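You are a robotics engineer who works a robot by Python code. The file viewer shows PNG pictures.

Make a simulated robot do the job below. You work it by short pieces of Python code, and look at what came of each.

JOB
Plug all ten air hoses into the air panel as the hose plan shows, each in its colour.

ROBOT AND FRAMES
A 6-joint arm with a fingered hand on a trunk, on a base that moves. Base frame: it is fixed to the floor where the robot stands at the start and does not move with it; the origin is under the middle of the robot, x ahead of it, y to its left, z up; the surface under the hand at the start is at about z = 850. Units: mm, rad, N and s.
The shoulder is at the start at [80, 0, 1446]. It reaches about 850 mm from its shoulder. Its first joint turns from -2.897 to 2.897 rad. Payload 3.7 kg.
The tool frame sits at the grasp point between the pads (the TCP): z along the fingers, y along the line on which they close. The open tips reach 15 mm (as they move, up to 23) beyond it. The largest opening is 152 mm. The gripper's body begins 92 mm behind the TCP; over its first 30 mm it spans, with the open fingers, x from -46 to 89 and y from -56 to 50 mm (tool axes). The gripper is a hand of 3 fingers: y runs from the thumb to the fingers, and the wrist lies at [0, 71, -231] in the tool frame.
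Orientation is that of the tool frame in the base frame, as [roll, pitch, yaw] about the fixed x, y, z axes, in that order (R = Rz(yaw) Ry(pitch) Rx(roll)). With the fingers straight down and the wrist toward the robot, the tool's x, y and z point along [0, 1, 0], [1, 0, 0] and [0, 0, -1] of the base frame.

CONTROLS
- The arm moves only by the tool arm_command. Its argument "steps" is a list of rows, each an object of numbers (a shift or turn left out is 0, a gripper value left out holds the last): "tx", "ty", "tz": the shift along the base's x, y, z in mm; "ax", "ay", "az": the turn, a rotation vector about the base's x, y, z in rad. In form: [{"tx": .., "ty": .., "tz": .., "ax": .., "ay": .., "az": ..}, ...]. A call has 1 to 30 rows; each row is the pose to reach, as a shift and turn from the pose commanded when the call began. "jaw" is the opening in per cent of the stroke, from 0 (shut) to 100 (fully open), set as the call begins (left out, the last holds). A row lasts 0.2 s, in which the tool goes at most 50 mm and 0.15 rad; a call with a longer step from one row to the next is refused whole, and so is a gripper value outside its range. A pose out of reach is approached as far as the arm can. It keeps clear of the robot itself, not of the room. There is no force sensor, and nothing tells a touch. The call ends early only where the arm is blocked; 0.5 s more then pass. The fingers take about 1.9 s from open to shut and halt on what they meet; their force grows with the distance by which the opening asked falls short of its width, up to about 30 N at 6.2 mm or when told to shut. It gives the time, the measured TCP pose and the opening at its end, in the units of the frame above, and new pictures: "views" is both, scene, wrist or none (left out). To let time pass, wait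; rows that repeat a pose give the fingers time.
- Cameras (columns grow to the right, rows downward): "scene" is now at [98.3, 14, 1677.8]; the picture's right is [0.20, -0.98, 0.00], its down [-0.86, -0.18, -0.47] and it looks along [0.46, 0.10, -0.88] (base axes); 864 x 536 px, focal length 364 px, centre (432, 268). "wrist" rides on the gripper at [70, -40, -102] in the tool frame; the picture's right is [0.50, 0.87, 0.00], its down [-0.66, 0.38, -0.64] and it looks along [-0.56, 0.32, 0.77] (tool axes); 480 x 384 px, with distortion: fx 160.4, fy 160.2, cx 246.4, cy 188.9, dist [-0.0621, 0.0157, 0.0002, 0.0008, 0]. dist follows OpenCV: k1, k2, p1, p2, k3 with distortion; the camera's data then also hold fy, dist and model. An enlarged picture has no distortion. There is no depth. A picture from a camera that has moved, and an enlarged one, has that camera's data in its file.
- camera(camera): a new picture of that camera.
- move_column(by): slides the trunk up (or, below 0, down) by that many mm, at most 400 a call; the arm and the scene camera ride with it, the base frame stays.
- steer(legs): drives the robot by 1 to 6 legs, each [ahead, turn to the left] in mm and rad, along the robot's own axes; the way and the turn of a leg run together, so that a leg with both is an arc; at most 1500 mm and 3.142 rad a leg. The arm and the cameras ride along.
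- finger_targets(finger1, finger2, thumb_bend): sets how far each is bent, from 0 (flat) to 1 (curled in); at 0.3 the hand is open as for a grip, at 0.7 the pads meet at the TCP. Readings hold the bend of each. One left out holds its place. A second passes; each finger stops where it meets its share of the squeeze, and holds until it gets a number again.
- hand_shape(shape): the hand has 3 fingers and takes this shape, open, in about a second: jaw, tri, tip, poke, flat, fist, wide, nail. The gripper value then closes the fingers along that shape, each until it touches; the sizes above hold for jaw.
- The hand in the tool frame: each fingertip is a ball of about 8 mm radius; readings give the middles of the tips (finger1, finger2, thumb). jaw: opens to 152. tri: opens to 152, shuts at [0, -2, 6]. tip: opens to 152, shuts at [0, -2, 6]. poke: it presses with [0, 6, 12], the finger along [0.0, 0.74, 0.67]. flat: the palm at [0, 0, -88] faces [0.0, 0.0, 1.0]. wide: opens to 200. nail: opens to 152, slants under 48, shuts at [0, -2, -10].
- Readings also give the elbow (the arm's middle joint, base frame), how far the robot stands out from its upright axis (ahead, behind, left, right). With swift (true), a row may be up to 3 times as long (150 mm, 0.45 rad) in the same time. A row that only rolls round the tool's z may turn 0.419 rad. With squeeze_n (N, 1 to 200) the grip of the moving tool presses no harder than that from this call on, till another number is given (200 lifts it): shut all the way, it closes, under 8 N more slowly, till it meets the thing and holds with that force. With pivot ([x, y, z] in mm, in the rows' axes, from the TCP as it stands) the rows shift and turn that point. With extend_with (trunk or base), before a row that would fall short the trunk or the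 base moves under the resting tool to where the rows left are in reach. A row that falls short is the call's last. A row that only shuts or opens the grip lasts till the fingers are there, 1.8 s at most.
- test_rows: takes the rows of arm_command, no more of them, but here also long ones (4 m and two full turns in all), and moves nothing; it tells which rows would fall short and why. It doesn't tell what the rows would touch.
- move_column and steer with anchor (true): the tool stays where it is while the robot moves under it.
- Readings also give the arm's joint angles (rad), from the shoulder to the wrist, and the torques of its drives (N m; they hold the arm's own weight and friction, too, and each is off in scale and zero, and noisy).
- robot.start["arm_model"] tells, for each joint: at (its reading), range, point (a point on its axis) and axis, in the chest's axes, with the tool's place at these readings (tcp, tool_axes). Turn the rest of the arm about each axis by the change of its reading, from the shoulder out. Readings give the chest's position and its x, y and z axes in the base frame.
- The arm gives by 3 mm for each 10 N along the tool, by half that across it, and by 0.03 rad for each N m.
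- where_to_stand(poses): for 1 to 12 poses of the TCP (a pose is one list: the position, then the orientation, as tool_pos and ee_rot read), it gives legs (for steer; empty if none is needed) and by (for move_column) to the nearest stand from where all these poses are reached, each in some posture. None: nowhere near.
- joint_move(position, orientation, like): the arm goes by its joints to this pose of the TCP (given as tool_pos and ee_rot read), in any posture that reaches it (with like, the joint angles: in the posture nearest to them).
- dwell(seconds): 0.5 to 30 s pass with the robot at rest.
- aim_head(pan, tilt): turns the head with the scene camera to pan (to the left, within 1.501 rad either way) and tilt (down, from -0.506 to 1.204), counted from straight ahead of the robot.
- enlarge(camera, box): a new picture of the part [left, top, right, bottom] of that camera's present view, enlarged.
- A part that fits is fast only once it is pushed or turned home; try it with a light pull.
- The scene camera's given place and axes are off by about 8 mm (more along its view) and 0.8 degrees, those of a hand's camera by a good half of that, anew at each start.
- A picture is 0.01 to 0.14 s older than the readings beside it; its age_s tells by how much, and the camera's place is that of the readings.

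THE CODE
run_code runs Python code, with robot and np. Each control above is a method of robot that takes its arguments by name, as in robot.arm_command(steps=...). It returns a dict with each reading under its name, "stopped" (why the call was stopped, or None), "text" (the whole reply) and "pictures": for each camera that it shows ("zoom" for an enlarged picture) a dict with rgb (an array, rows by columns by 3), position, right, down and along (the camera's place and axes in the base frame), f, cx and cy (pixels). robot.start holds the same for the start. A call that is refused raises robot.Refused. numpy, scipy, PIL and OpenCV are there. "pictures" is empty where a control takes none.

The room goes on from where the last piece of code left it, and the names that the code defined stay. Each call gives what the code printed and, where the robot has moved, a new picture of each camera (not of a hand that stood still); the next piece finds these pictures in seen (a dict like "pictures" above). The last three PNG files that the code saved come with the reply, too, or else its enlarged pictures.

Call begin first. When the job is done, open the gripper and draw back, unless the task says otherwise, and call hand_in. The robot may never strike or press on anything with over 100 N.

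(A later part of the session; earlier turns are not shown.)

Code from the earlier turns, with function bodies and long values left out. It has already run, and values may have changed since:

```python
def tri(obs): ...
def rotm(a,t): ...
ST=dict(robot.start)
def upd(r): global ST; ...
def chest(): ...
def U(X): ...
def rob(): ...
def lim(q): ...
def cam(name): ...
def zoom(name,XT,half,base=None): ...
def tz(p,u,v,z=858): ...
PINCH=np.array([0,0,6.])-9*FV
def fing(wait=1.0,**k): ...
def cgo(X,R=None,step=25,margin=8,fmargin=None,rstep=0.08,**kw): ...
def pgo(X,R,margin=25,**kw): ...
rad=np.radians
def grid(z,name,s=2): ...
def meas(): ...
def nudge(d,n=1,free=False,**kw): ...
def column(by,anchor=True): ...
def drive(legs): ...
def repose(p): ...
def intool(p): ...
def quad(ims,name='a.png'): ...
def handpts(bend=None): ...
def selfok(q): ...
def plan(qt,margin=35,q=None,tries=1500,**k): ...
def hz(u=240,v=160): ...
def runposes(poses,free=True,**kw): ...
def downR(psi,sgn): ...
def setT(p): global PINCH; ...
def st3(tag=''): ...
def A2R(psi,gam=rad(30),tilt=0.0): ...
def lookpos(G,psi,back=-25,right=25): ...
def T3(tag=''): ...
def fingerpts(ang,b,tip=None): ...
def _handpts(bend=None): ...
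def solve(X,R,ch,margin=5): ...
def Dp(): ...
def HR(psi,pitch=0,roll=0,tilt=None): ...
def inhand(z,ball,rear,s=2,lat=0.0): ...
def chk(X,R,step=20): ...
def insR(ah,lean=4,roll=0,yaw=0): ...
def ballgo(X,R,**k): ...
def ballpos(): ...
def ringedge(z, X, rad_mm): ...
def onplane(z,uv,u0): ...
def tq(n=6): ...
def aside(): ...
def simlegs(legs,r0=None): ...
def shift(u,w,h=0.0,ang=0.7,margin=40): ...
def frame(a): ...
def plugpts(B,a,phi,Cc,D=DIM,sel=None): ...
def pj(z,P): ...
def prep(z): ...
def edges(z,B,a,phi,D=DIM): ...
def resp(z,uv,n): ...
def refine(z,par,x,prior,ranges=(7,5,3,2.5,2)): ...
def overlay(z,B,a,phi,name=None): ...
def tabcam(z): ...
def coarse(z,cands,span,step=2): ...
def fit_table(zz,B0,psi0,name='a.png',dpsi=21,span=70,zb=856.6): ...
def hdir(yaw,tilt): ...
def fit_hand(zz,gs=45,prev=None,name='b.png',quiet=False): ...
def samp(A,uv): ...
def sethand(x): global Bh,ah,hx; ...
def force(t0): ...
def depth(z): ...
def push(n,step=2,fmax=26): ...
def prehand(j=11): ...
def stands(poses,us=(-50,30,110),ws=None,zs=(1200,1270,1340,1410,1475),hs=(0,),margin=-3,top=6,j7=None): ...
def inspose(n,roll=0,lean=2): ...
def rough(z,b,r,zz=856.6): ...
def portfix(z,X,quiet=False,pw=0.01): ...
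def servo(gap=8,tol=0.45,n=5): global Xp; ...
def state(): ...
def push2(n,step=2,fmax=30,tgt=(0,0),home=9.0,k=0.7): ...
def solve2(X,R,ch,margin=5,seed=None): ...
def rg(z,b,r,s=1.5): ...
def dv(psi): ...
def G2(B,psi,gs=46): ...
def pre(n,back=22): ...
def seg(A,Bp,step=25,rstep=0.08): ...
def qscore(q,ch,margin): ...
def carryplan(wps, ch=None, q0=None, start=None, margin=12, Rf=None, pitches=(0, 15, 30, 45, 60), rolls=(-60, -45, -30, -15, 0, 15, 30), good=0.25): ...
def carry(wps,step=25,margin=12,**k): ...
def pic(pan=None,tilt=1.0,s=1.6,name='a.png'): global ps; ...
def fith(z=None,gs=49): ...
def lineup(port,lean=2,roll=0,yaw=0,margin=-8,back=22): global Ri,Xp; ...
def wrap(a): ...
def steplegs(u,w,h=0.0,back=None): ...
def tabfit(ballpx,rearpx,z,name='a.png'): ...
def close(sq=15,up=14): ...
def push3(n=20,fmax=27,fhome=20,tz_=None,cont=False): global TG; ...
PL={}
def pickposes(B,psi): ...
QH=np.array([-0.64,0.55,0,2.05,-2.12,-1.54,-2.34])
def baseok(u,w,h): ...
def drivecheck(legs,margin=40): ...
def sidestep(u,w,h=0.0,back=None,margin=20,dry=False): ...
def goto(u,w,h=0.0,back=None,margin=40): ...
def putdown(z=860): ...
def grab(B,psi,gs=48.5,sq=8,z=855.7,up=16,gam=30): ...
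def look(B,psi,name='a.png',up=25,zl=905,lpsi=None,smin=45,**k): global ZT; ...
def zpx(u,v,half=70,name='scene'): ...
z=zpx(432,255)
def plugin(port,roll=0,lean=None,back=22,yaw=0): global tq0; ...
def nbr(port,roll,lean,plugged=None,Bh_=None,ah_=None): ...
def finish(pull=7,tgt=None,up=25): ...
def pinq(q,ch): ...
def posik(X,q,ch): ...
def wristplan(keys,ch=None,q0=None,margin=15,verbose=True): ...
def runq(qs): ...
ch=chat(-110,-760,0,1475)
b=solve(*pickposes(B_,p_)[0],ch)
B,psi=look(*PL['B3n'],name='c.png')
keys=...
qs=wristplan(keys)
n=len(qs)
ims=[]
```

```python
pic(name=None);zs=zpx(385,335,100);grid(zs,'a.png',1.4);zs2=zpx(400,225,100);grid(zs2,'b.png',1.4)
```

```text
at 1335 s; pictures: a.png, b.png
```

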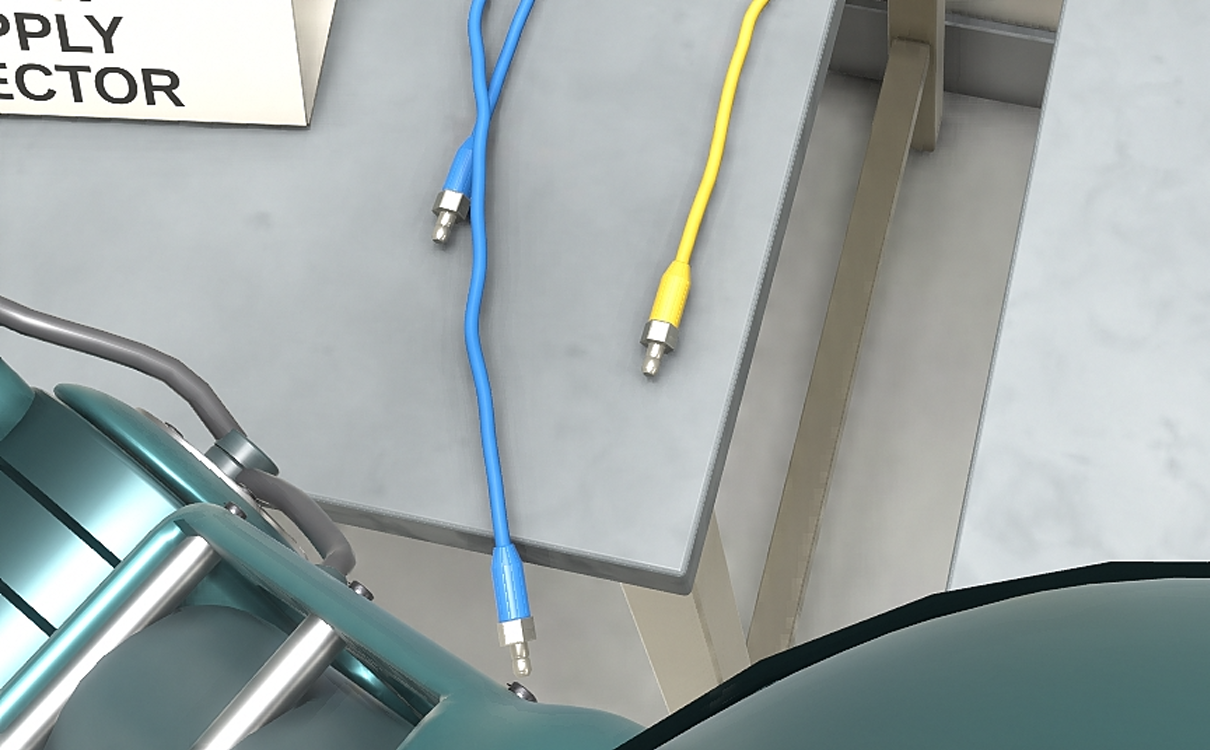

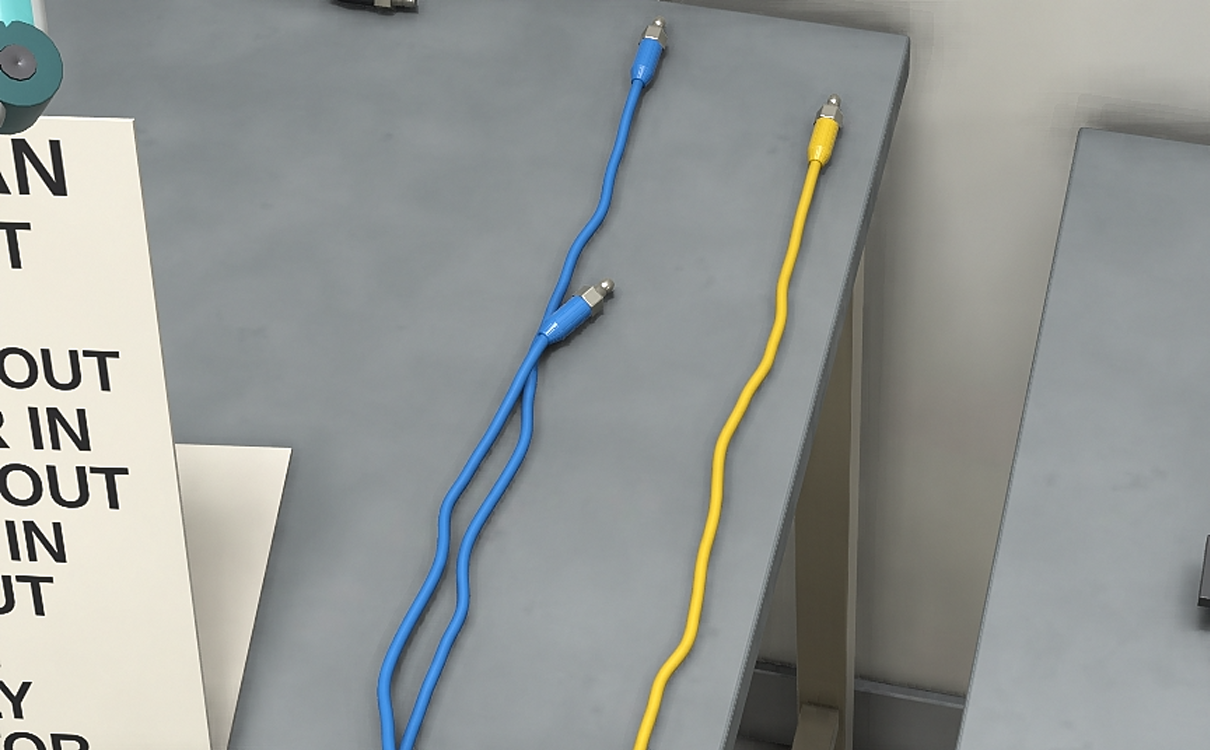

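```python
Bq,pq=rough(zs,np.array((521,665))/1.4,np.array((505,547))/1.4,852)
upd(robot.arm_command(steps=[{}]*5,jaw=24,squeeze_n=200));Rg=downR(pq,1);G=Bq-29*dv(pq)
pgo([G[0]+25,G[1]+15,925],Rg,margin=15);print(np.round(ST['joint angles'],2));z=repose(zoom('wrist',G,50));grid(z,'a.png',2)
```

```text
rough [ 158.  -550.3  852. ] -155.2 47.7
Traceback (most recent call last):
  File "code206", line 3, in <module>
    pgo([G[0]+25,G[1]+15,925],Rg,margin=15);print(np.round(ST['joint angles'],2));z=repose(zoom('wrist',G,50));grid(z,'a.png',2)
    ~~~^^^^^^^^^^^^^^^^^^^^^^^^^^^^^^^^^^^^
  File "code30", line 35, in pgo
    q=bestik(np.array(X,float)-R@PINCH,R,margin);assert q is not None,'no ik';jplan(q,**kw);cgo(X,R)
                                                        ^^^^^^^^^^^^^
AssertionError: no ik
at 1337 s; pictures: scene, wrist
```

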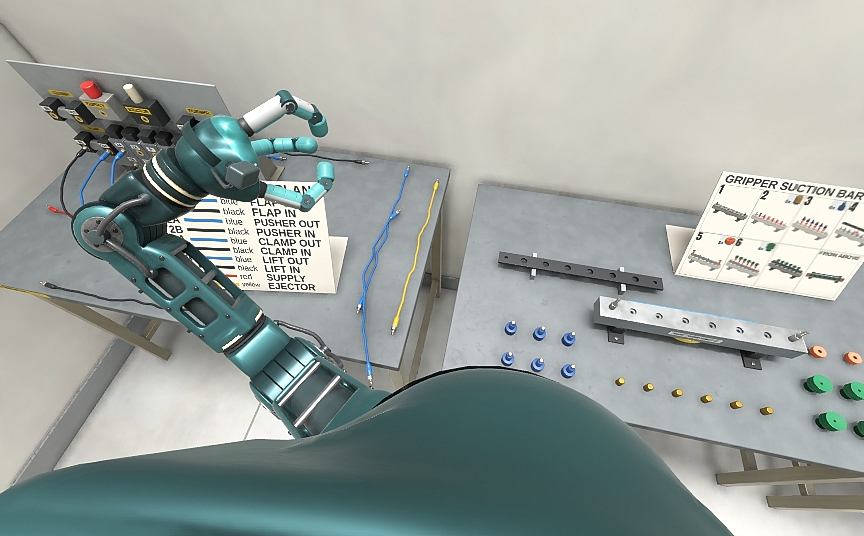

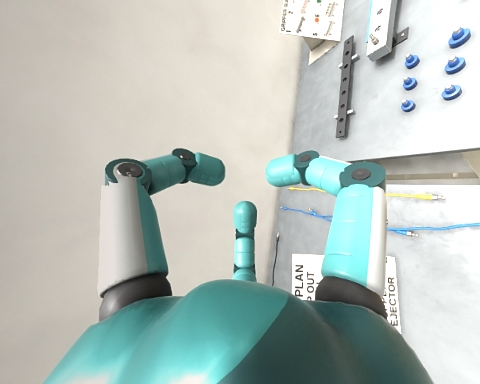

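```python
o=stands([(G,Rg),(G+[25,15,75],Rg)],us=(-260,-200,-130),ws=(-765,-650,-540),zs=(1475,),margin=5,top=8)
```

```text
(np.float64(0.43), -260, -540, 0, 1475, array([-0.2 ,  0.13,  0.  ,  1.31, -0.7 , -1.32, -1.66]))
(0.33, -260, -650, 0, 1475, array([-0.49,  0.26,  0.  ,  1.13, -0.7 , -1.47, -1.41]))
(0.32, -260, -765, 0, 1475, array([-0.73,  0.55,  0.  ,  0.63, -0.67, -1.46, -1.1 ]))
(np.float64(0.25), -200, -540, 0, 1475, array([-0.24, -0.05,  0.  ,  1.52, -0.7 , -1.38, -1.65]))
(0.23, -200, -650, 0, 1475, array([-0.58,  0.09,  0.  ,  1.36, -0.69, -1.58, -1.38]))
(0.17, -200, -765, 0, 1475, array([-0.83,  0.35,  0.  ,  0.99, -0.64, -1.64, -1.12]))
(0.11, -130, -650, 0, 1475, array([-0.73, -0.08,  0.  ,  1.56, -0.67, -1.69, -1.28]))
(0.02, -130, -765, 0, 1475, array([-0.97,  0.19,  0.  ,  1.23, -0.6 , -1.79, -1.05]))
at 1337 s; pictures: none, as the robot has not moved
```

```python
goto(-250,rob()[1],0.0,back=True)
pgo([G[0]+25,G[1]+15,925],Rg,margin=15);print(np.round(ST['joint angles'],2));z=repose(zoom('wrist',G,50));grid(z,'a.png',2)
```

```text
rob [-252.22 -765.68    0.01]
[-0.72  0.53  0.    0.96 -0.67 -1.7  -1.3 ]
at 1345 s; pictures: scene, wrist, a.png
```

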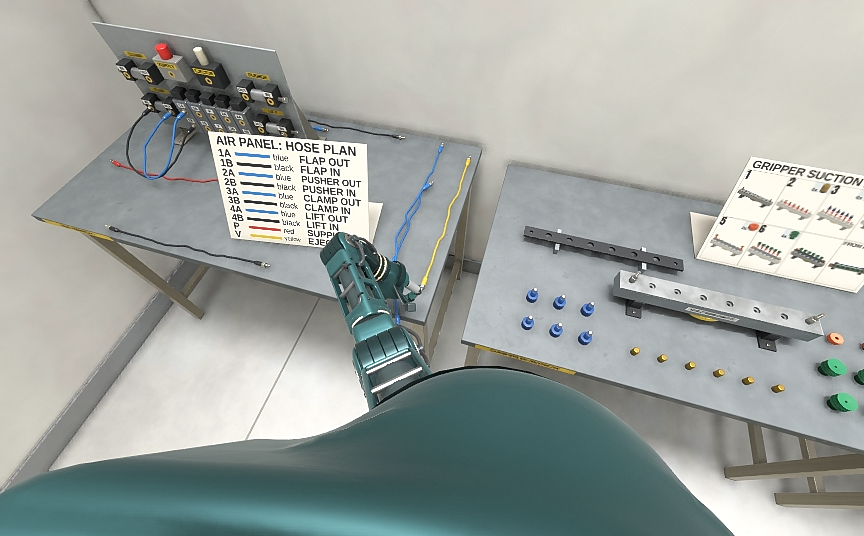

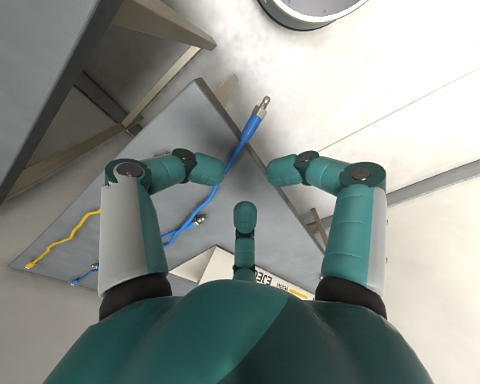

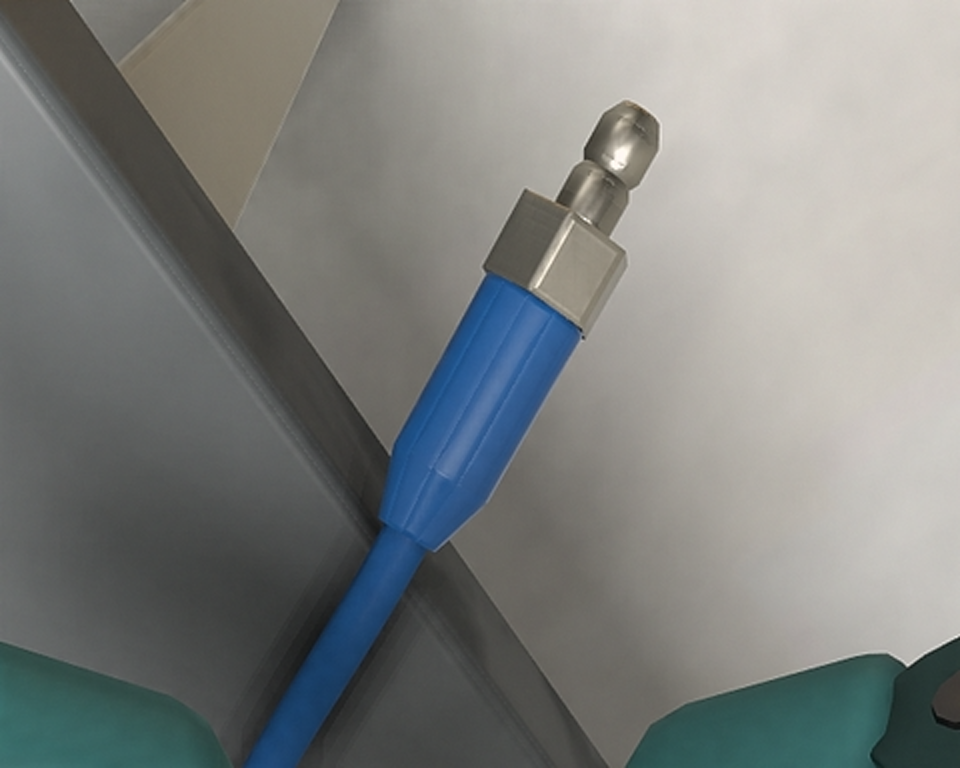

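```python
Xb,e1=tri([(z,311,70),(zs,521/1.4,665/1.4)]);Xr,e2=tri([(z,204,268.5),(zs,505/1.4,547/1.4)]);Xb,Xr=U(Xb),U(Xr);print(Xb.round(1),Xr.round(1),e1,e2,np.linalg.norm(Xb-Xr))
C3=np.array([0,-2.5,-10.])
def go3(G,R,**k): return cgo(np.array(G,float)+R@(PINCH-C3),R,**k)
d=(Xb-Xr)/np.linalg.norm(Xb-Xr);p3=np.arctan2(d[1],d[0]);G=Xb-27*d;Rg=downR(p3,1);print(G.round(1),np.degrees(p3))
upd(robot.arm_command(steps=[{}]*3,jaw=18));go3(G+[0,0,30],Rg);go3(G+[0,0,1.5],Rg,step=7,fmargin=-8);ims=[hz(245,180)['rgb']]
upd(robot.arm_command(steps=[{}]*4,jaw=0,squeeze_n=15));T3(Dp());ims.append(hz(245,180)['rgb']);nudge([0,0,25],3);T3(Dp());ims.append(hz(245,180)['rgb']);quad(ims)
```

```text
[ 159.1 -550.6  847.5] [ 203.4 -528.1  842.7] [1.3, 1.3] [0.4, 0.4] 49.98498992786028
[ 183.  -538.4  844.9] -153.03091569957488
resync [-0.1  0.6  6.4]
26.2 1349.6 12.6 [0.79, 0.72, 0.59] [[2.7, 1.5, -17.0], [-14.2, 8.3, -11.8], [-0.2, -13.7, -9.5]]
14.3 1350.7 7.8 [0.74, 0.76, 0.96] [[8.2, 5.7, -9.8], [-7.2, 4.2, -15.3], [-0.5, -8.4, -15.0]]
at 1351 s; pictures: scene, wrist, a.png
```

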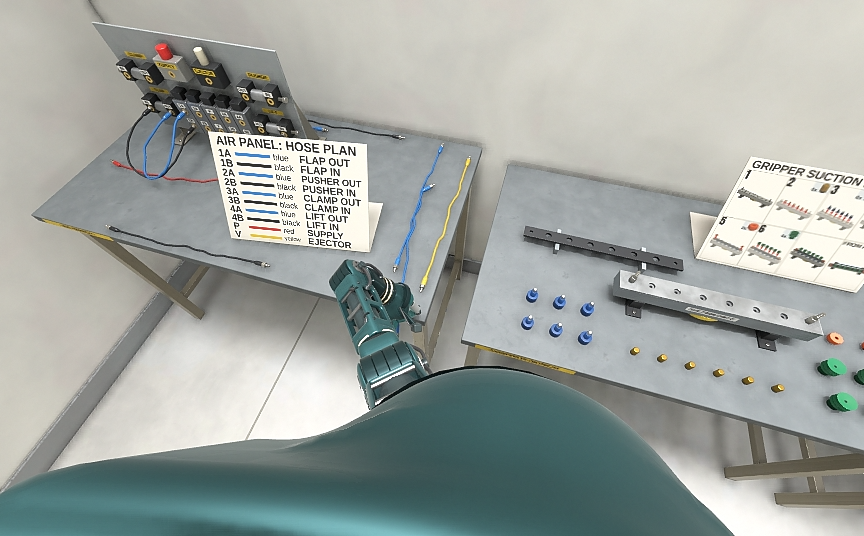

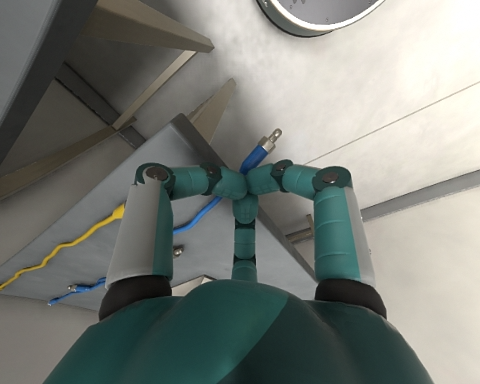

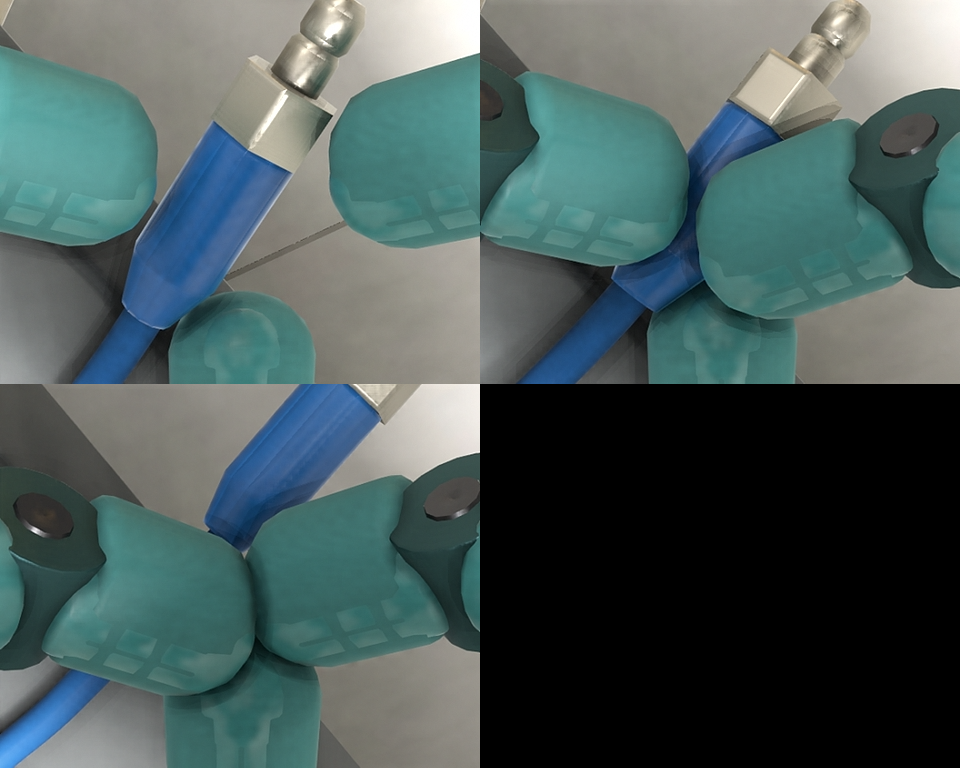

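```python
nudge([0,0,20],2);prehand(12);carry([([235,-500,910],25,0,0)]);w=repose(cam('wrist'));grid(w,'a.png',2)
```

```text
31.1 1356.1 26.9 [1.0, 0.71, 0.57] [[-18.2, -11.2, -47.4], [-14.8, 9.1, -10.2], [0.5, -18.0, -10.4]]
[([235.0, -500.0, 910.0], 25, 0, 0, 0.51)] [-0.72  0.52  0.    0.93 -0.7  -1.33 -1.67]
resync [-0.6 -0.3 -7.1]
at 1358 s; pictures: scene, wrist, a.png
```

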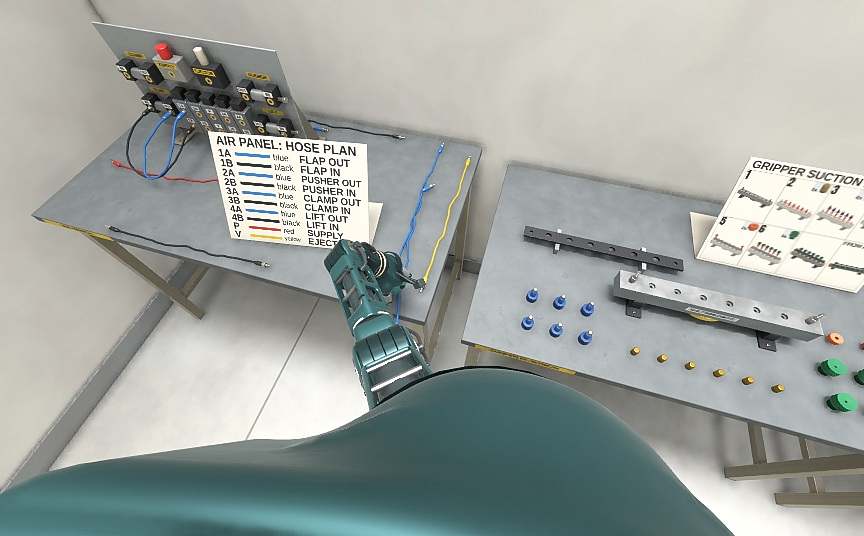

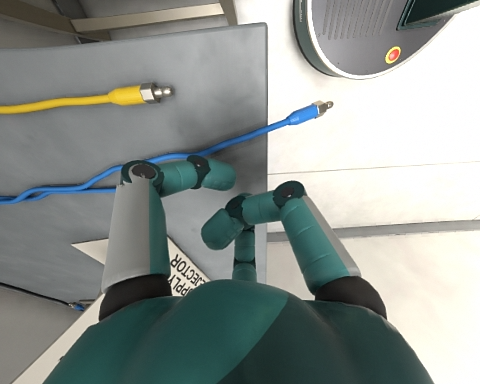

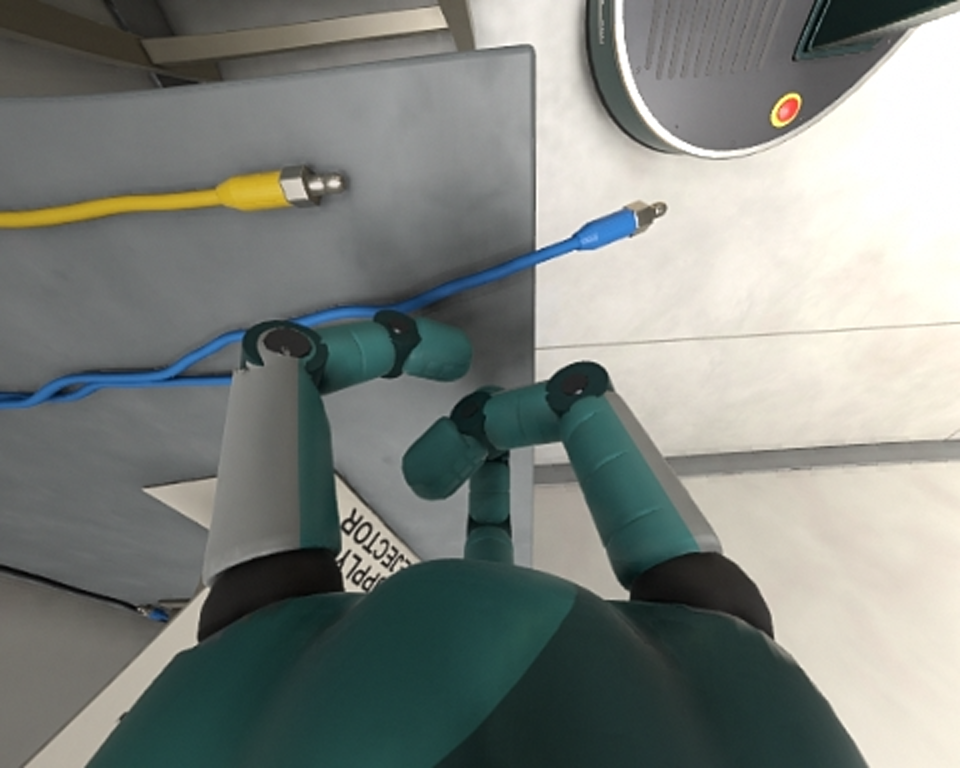

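```python
P=np.array([tz(w,*(np.array(uv)/2),854) for uv in ((520,264),(480,279),(440,294),(410,305))]);print(P.round())
G=(P[1]+P[2])/2;G[2]=857;ph=np.arctan2(*(P[3]-P[0])[[1,0]]);print(np.degrees(ph));Rg=A2R(ph)
def down(G,Rg,h=27): 
    G=np.array(G,float);cgo(G+[0,0,h],Rg);cgo(G+[0,0,7],Rg,step=7,fmargin=-8);nudge([0,0,-7],3)
down(G,Rg);ims=[hz(240,180)['rgb']]
upd(robot.arm_command(steps=[{'tz':0.01}],jaw=0,squeeze_n=8));T3(Dp());fing(finger1=1.0,wait=1);nudge([0,0,3]);T3(Dp());ims.append(hz(240,180)['rgb'])
cgo([300,-505,860],A2R(rad(12)),step=10,fmargin=-8);ims.append(cam('wrist')['rgb']);T3(Dp());quad(ims)
```

```text
[[ 213. -529.  854.]
 [ 232. -524.  854.]
 [ 252. -518.  854.]
 [ 267. -514.  854.]]
16.138934022783115
21.6 1362.0 0.0 [0.8, 0.72, 0.62] [[-3.0, -2.0, -13.6], [-11.7, 7.1, -6.7], [0.0, -11.0, -5.9]]
17.5 1365.0 21.2 [0.95, 0.73, 0.63] [[-16.3, -10.1, -37.8], [-9.9, 5.0, -5.9], [-0.5, -9.8, -6.3]]
Traceback (most recent call last):
  File "code211", line 7, in <module>
    cgo([300,-505,860],A2R(rad(12)),step=10,fmargin=-8);ims.append(cam('wrist')['rgb']);T3(Dp());quad(ims)
    ~~~^^^^^^^^^^^^^^^^^^^^^^^^^^^^^^^^^^^^^^^^^^^^^^^^
  File "code30", line 26, in cgo
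    poses=cpath(X,R,step,rstep);qs=track(poses)
                                   ~~~~~^^^^^^^
  File "code30", line 14, in track
    assert e<1.0,('unreachable',p.round(),q2.round(2),e)
           ^^^^^
AssertionError: ('unreachable', array([ 243., -520.,  850.]), array([-0.67,  0.86,  0.  ,  0.03, -0.86, -0.98, -1.15]), np.float64(5.040047663854767))
at 1365 s; pictures: scene, wrist, 1711_zoom.png, 1716_zoom.png
```

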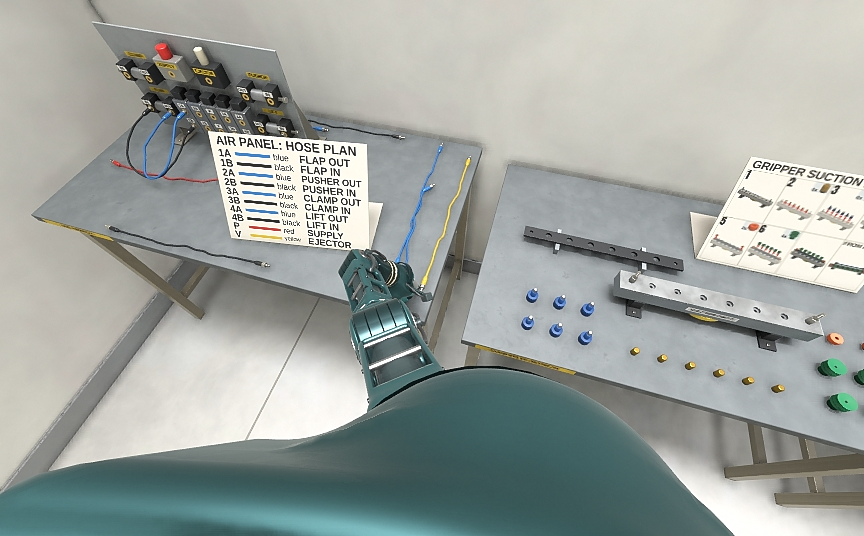

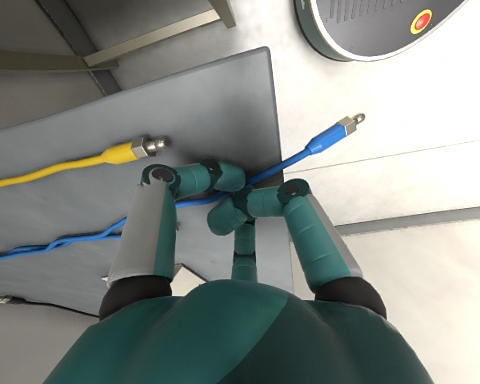

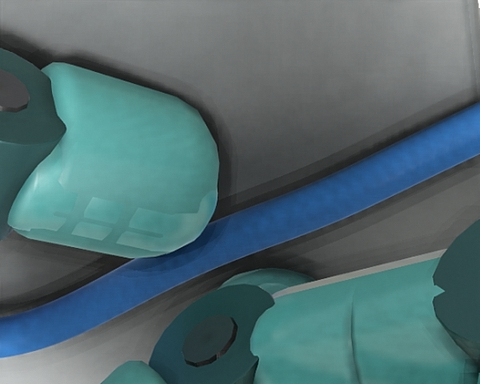

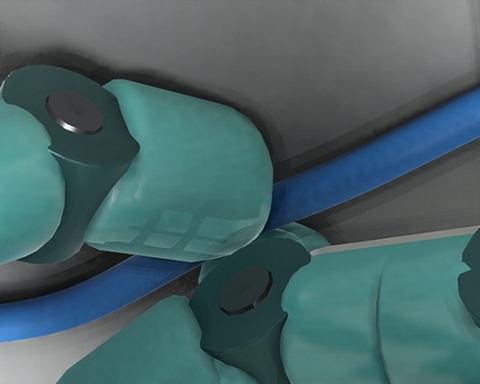

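```python
print(np.round(ST['joint angles'],2),meas().round(1),chest()[0])
drive([[110,0]]);T3(Dp());print(meas().round(1));w=repose(cam('wrist'));grid(w,'a.png',2)
```

```text
[-0.68  0.65  0.    0.48 -0.77 -1.16 -1.36] [ 242.  -521.1  861.9] [-100.1 -798.5 1476.2]
16.6 1367.5 30.0 [1.0, 0.73, 0.63] [[-19.0, -10.4, -47.1], [-8.6, 4.7, -5.4], [-0.5, -9.8, -6.3]]
[ 349.6 -518.7  862.5]
at 1368 s; pictures: scene, wrist, a.png
```

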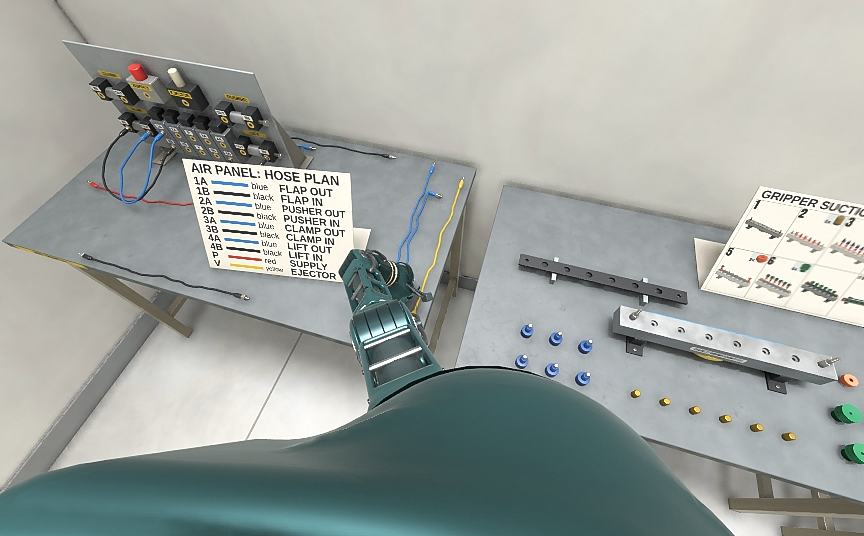

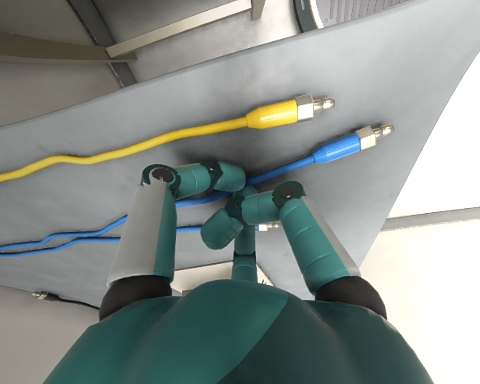

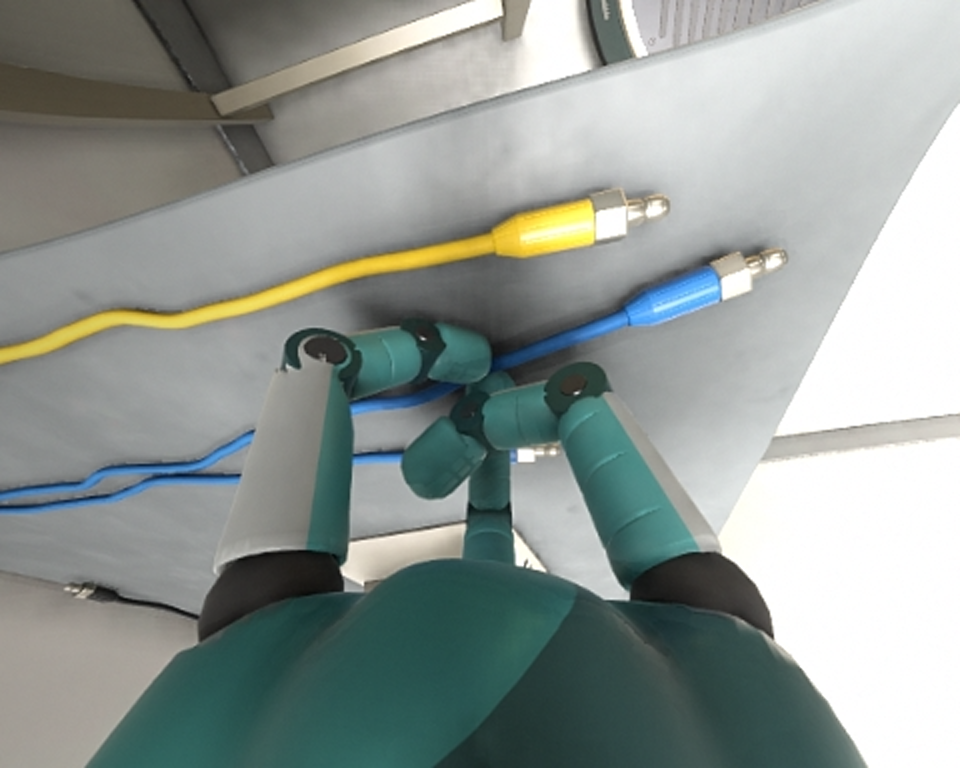

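```python
column(-50);cgo([345,-503,862],A2R(rad(0)),step=6,fmargin=-8)
upd(robot.arm_command(steps=[{}]*3,jaw=18));nudge([0,0,40],4)
Rg=downR(np.pi,1);cgo([310,-490,915],Rg);w=repose(cam('wrist'));grid(w,'a.png',2)
```

```text
at 1376 s; pictures: scene, wrist, a.png
```

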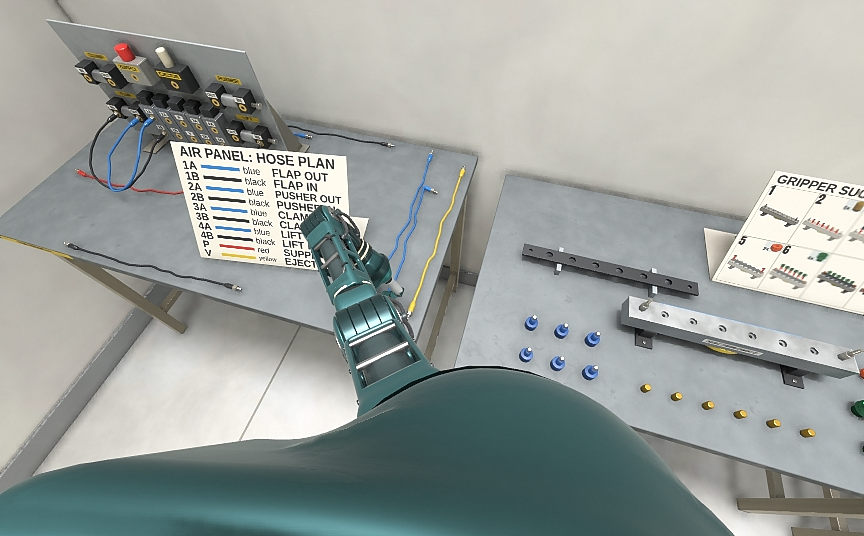

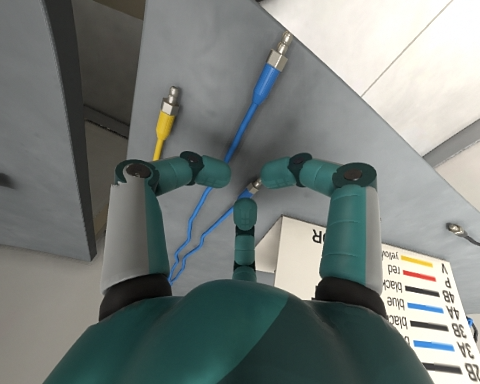

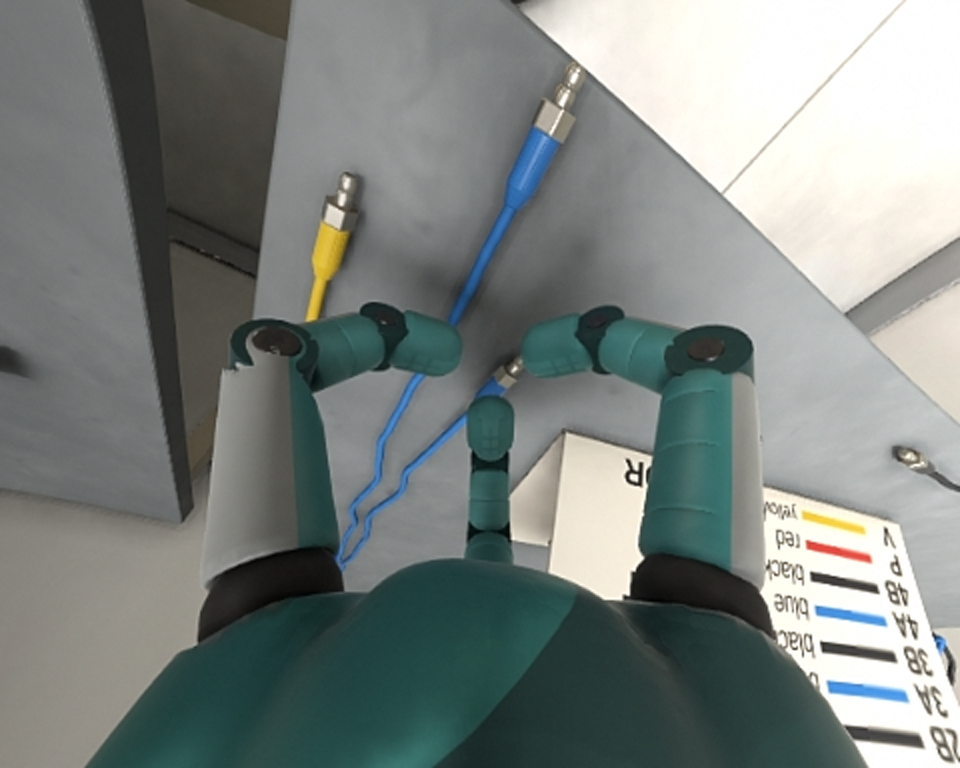

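```python
Bq,pq=rough(w,(573/2,75/2),(512/2,207/2));z=repose(zoom('wrist',Bq-22*dv(pq),50));B,psi,s=fit_table2(z,Bq,pq,'c.png');assert s>40
def grab3(B,psi,sgn=1,gs=29,sq=15,z=857.5,jaw=18):
    G=G2(B,psi,gs);G[2]=z;Rg=downR(psi,sgn);G=G+Rg@(PINCH-C3)
    upd(robot.arm_command(steps=[{}]*3,jaw=jaw));down(G,Rg);ims=[hz(245,180)['rgb']]
    upd(robot.arm_command(steps=[{}]*4,jaw=0,squeeze_n=sq));T3(Dp());ims.append(hz(245,180)['rgb']);nudge([0,0,25],3);T3(Dp());ims+=[hz(245,180)['rgb'],cam('wrist')['rgb']];quad(ims)
grab3(B,psi)
```

```text
rough [ 209.4 -508.9  856.6] -174.1 48.3
table fit [ 209.5 -508.3  856.8] psi -175.2 pitch 1.5 score 73
Traceback (most recent call last):
  File "code214", line 4, in grab3
    upd(robot.arm_command(steps=[{}]*3,jaw=jaw));down(G,Rg);ims=[hz(245,180)['rgb']]
                                                 ~~~~^^^^^^
  File "code211", line 4, in down
    G=np.array(G,float);cgo(G+[0,0,h],Rg);cgo(G+[0,0,7],Rg,step=7,fmargin=-8);nudge([0,0,-7],3)
                        ~~~^^^^^^^^^^^^^^
  File "code30", line 26, in cgo
    poses=cpath(X,R,step,rstep);qs=track(poses)
                                   ~~~~~^^^^^^^
  File "code30", line 14, in track
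    assert e<1.0,('unreachable',p.round(),q2.round(2),e)
           ^^^^^
AssertionError: ('unreachable', array([ 282., -492.,  895.]), array([-0.78,  0.6 ,  0.  ,  0.96, -0.55, -2.01, -0.94]), np.float64(3.487292286649059))
at 1376 s; pictures: scene, wrist, c.png
```

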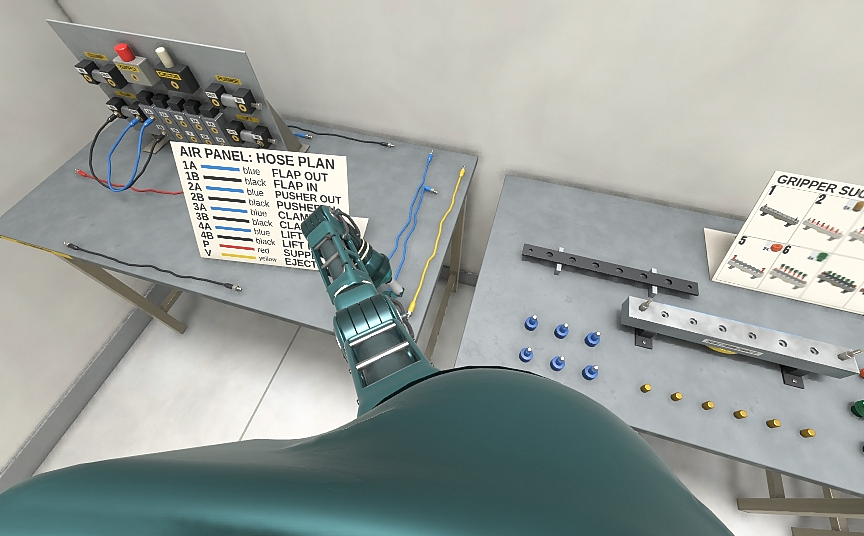

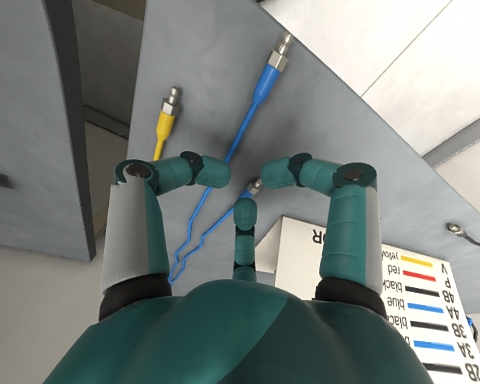

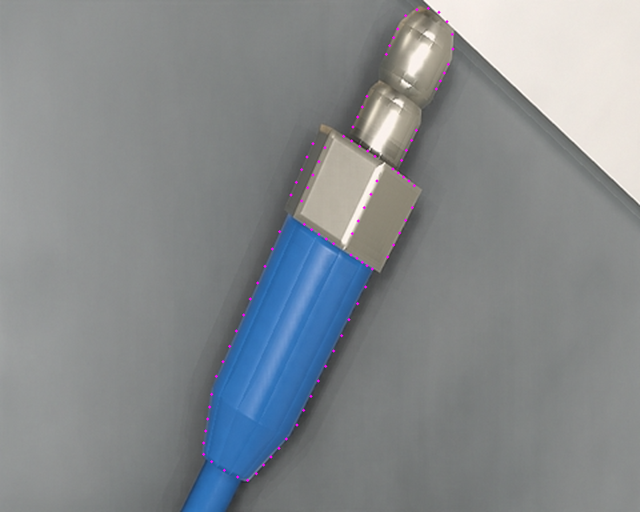

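```python
column(1476-chest()[0][2]);nudge([0,0,20],2);sidestep(-170,-520,back=True)
cgo([265,-492,910],downR(psi,1));z=repose(zoom('wrist',B-22*dv(psi),50));B,psi,s=fit_table2(z,B,psi,'c.png');assert s>40
grab3(B,psi)
```

```text
Traceback (most recent call last):
  File "code215", line 1, in <module>
    column(1476-chest()[0][2]);nudge([0,0,20],2);sidestep(-170,-520,back=True)
                                                 ~~~~~~~~^^^^^^^^^^^^^^^^^^^^^
  File "code181", line 12, in sidestep
    baseok(uu,ww,hh);ch=chat(uu,ww,hh,z);q=track([(p,R)],q,ch)[0];m=min(m,qscore(q,ch,margin));assert m>0.03,('arm',uu,ww,hh,q.round(2),clear(q,ch),selfok(q))
                                           ~~~~~^^^^^^^^^^^^^^
  File "code30", line 14, in track
    assert e<1.0,('unreachable',p.round(),q2.round(2),e)
           ^^^^^
AssertionError: ('unreachable', array([ 304., -486.,  923.]), array([-1.03,  0.9 ,  0.  ,  0.28, -0.48, -1.7 , -0.72]), np.float64(1.3329706802032568))
at 1378 s; pictures: scene, wrist
```

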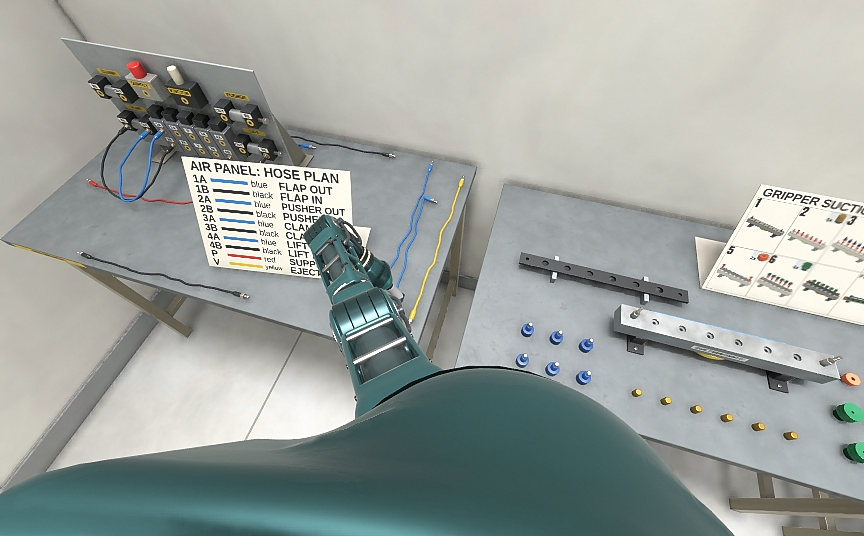

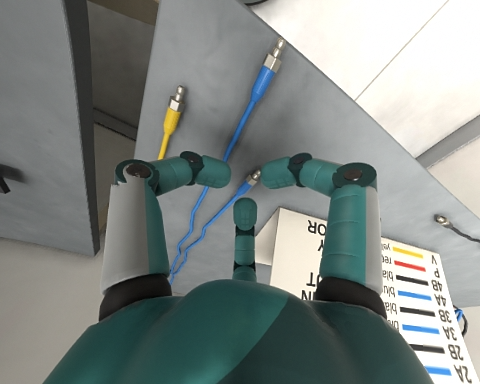

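```python
carry([([270,-500,935],-15,0,0)]);sidestep(-170,-520,back=False)
cgo([265,-492,910],downR(psi,1));z=repose(zoom('wrist',B-22*dv(psi),50));B,psi,s=fit_table2(z,B,psi,'c.png');assert s>40
grab3(B,psi)
```

```text
[([270.0, -500.0, 935.0], -15, 0, 0, 0.06)] [-0.82  0.48  0.    1.11 -0.62 -1.94 -1.13]
rob [-172.24 -522.97    0.  ] hand [ 268. -508.  934.] None
table fit [ 209.8 -508.9  856.6] psi -175.3 pitch 2.1 score 85
26.2 1418.4 16.2 [0.75, 0.74, 0.57] [[9.0, 4.7, -12.6], [-9.7, 6.2, -12.9], [0.4, -17.8, -10.4]]
25.9 1419.4 14.4 [0.75, 0.74, 0.57] [[9.1, 4.6, -12.4], [-10.1, 5.9, -11.5], [0.4, -17.8, -10.4]]
at 1419 s; pictures: scene, wrist, c.png, a.png
```

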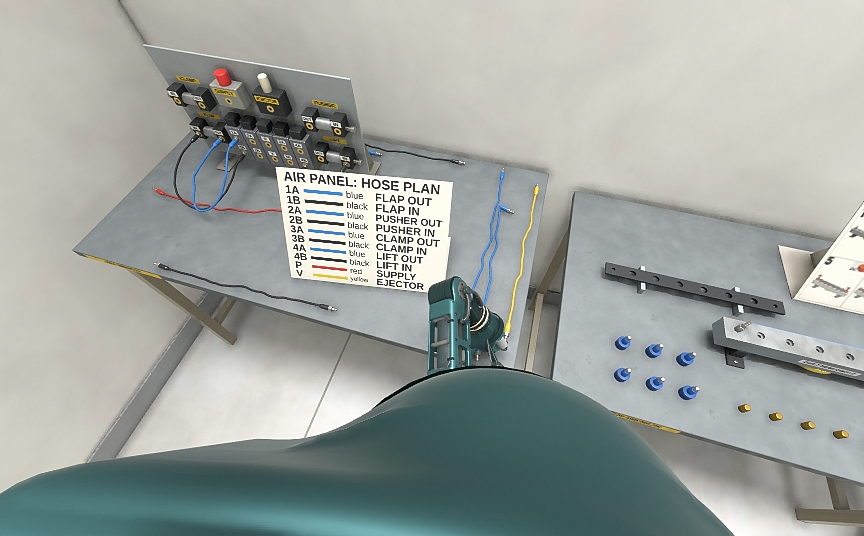

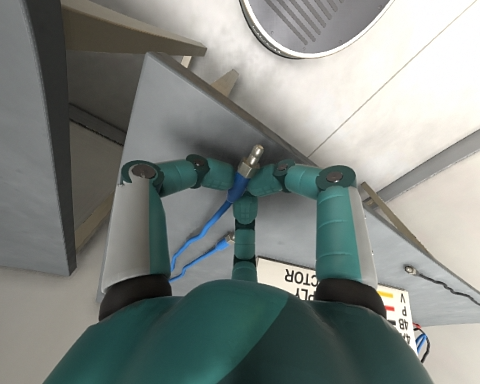

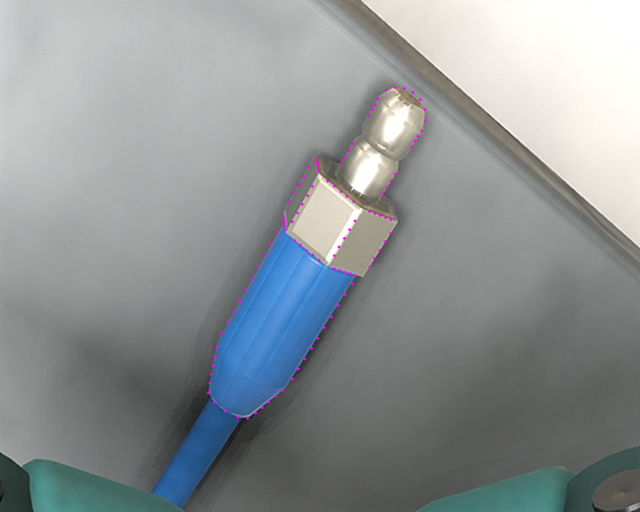

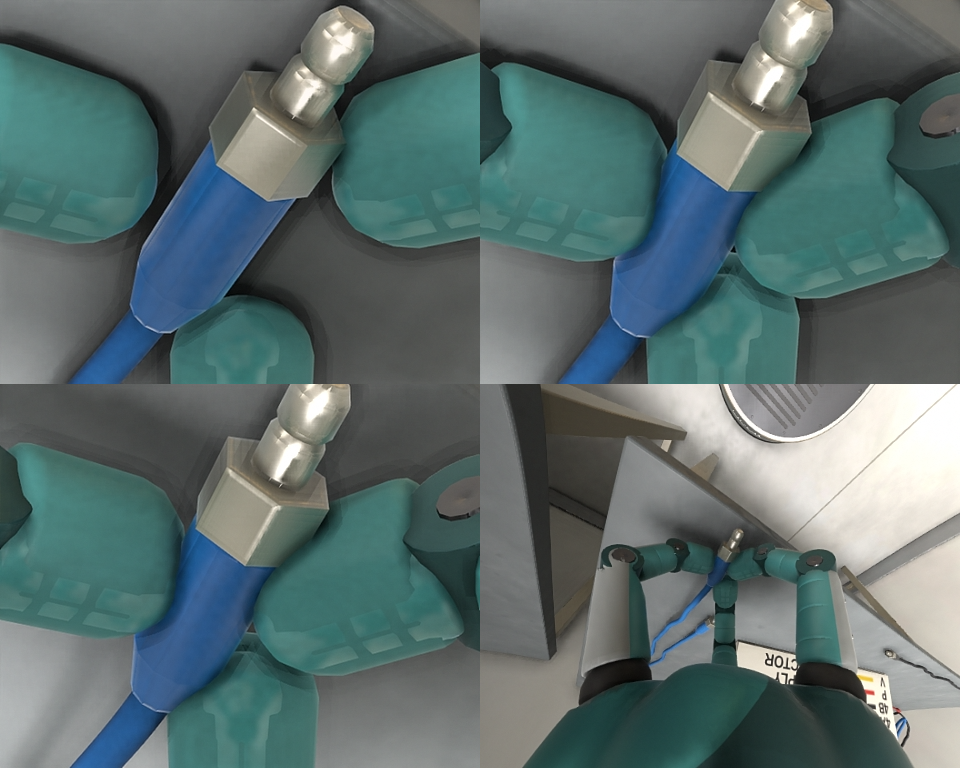

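```python
def R3(psi,pitch=0,roll=0):
    psi,pitch,roll=rad(psi),rad(pitch),rad(roll);d=dv(psi);l=np.array([-d[1],d[0],0]);return rotm(l,-pitch)@rotm(d,roll)@downR(psi,1)
RP=(0,20,40,60,80,95)
carry([([255,-508,980],180,None,None),([275,-510,1120],(160,180),None,None),([290,-510,1260],(140,160,180),None,None),([300,-510,1410],(120,140,160,180),(30,45,60),None)],Rf=R3,rolls=RP,pitches=(0,15,30,45));T3(Dp())
```

```text
Traceback (most recent call last):
  File "code217", line 4, in <module>
    carry([([255,-508,980],180,None,None),([275,-510,1120],(160,180),None,None),([290,-510,1260],(140,160,180),None,None),([300,-510,1410],(120,140,160,180),(30,45,60),None)],Rf=R3,rolls=RP,pitches=(0,15,30,45));T3(Dp())
    ~~~~~^^^^^^^^^^^^^^^^^^^^^^^^^^^^^^^^^^^^^^^^^^^^^^^^^^^^^^^^^^^^^^^^^^^^^^^^^^^^^^^^^^^^^^^^^^^^^^^^^^^^^^^^^^^^^^^^^^^^^^^^^^^^^^^^^^^^^^^^^^^^^^^^^^^^^^^^^^^^^^^^^^^^^^^^^^^^^^^^^^^^^^^^^^^^^^^^^^^^^^^^^^
  File "code133", line 28, in carry
    pl=carryplan(wps,margin=margin,**k);A=pin();poses=[]
AssertionError: ('no way to', array([ 255., -508.,  980.]), 180)
at 1419 s; pictures: none, as the robot has not moved
```

```python
q0=np.array(ST['joint angles']);print(q0.round(2));ch=chest();res=[]
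for X in ([270,-510,1130],[300,-510,1400]):
  res=[]
  for j5 in np.arange(-2.4,1.3,0.4):
    for j6 in (-1.8,-1.4,-1.0,-0.6):
        for j7 in np.arange(-2.0,1.1,0.5):
            q=q0.copy();q[3]=2;q[4:]=j5,j6,j7;q,e=posik(np.array(X,float),q,ch)
            if e>1 or not selfok(q) or lim(q)<0.15: continue
            f=pinq(q,ch)[1][:,0];res.append((round(np.degrees(np.arcsin(f[2]))),round(np.degrees(np.arctan2(f[1],f[0]))),round(float(np.abs(q-q0)[4:].sum()),1),q.round(2)))
  res=[r for r in res if r[0]>10];res.sort(key=lambda r:r[2]-r[0]/40);print(X)
  for r in res[:8]: print(r)
```

```text
[-0.26  0.13  0.    1.46 -0.69 -1.7  -1.44]
[270, -510, 1130]
(43, 80, 0.9, array([-0.04,  0.66,  0.  ,  0.48, -0.4 , -1.8 , -2.  ]))
(17, 74, 0.4, array([-0.14,  0.72,  0.  ,  0.46, -0.4 , -1.8 , -1.5 ]))
(25, 109, 0.8, array([-0.28,  0.71,  0.  ,  0.51, -0.8 , -1.8 , -2.  ]))
(70, -112, 2.0, array([ 0.33, -0.66,  0.  ,  2.33,  1.2 , -1.8 , -1.5 ]))
(56, -143, 2.5, array([ 0.27, -0.62,  0.  ,  2.11,  1.2 , -1.8 , -2.  ]))
(47, 14, 4.1, array([-0.93, -0.46,  0.  ,  2.36, -2.  , -1.4 ,  1.  ]))
(23, 36, 4.5, array([-0.87, -0.43,  0.  ,  1.83, -2.4 , -1.4 ,  1.  ]))
(34, 58, 4.9, array([-0.94, -0.74,  0.  ,  2.38, -2.4 , -1.  ,  1.  ]))
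[300, -510, 1400]
(75, -38, 4.2, array([-0.68,  0.26,  0.  ,  2.08, -2.4 , -1.8 ,  1.  ]))
(47, -13, 3.7, array([-0.71,  0.14,  0.  ,  2.17, -2.4 , -1.8 ,  0.5 ]))
(22, -7, 3.2, array([-0.76,  0.02,  0.  ,  2.37, -2.4 , -1.8 ,  0.  ]))
at 1419 s; pictures: none, as the robot has not moved
```

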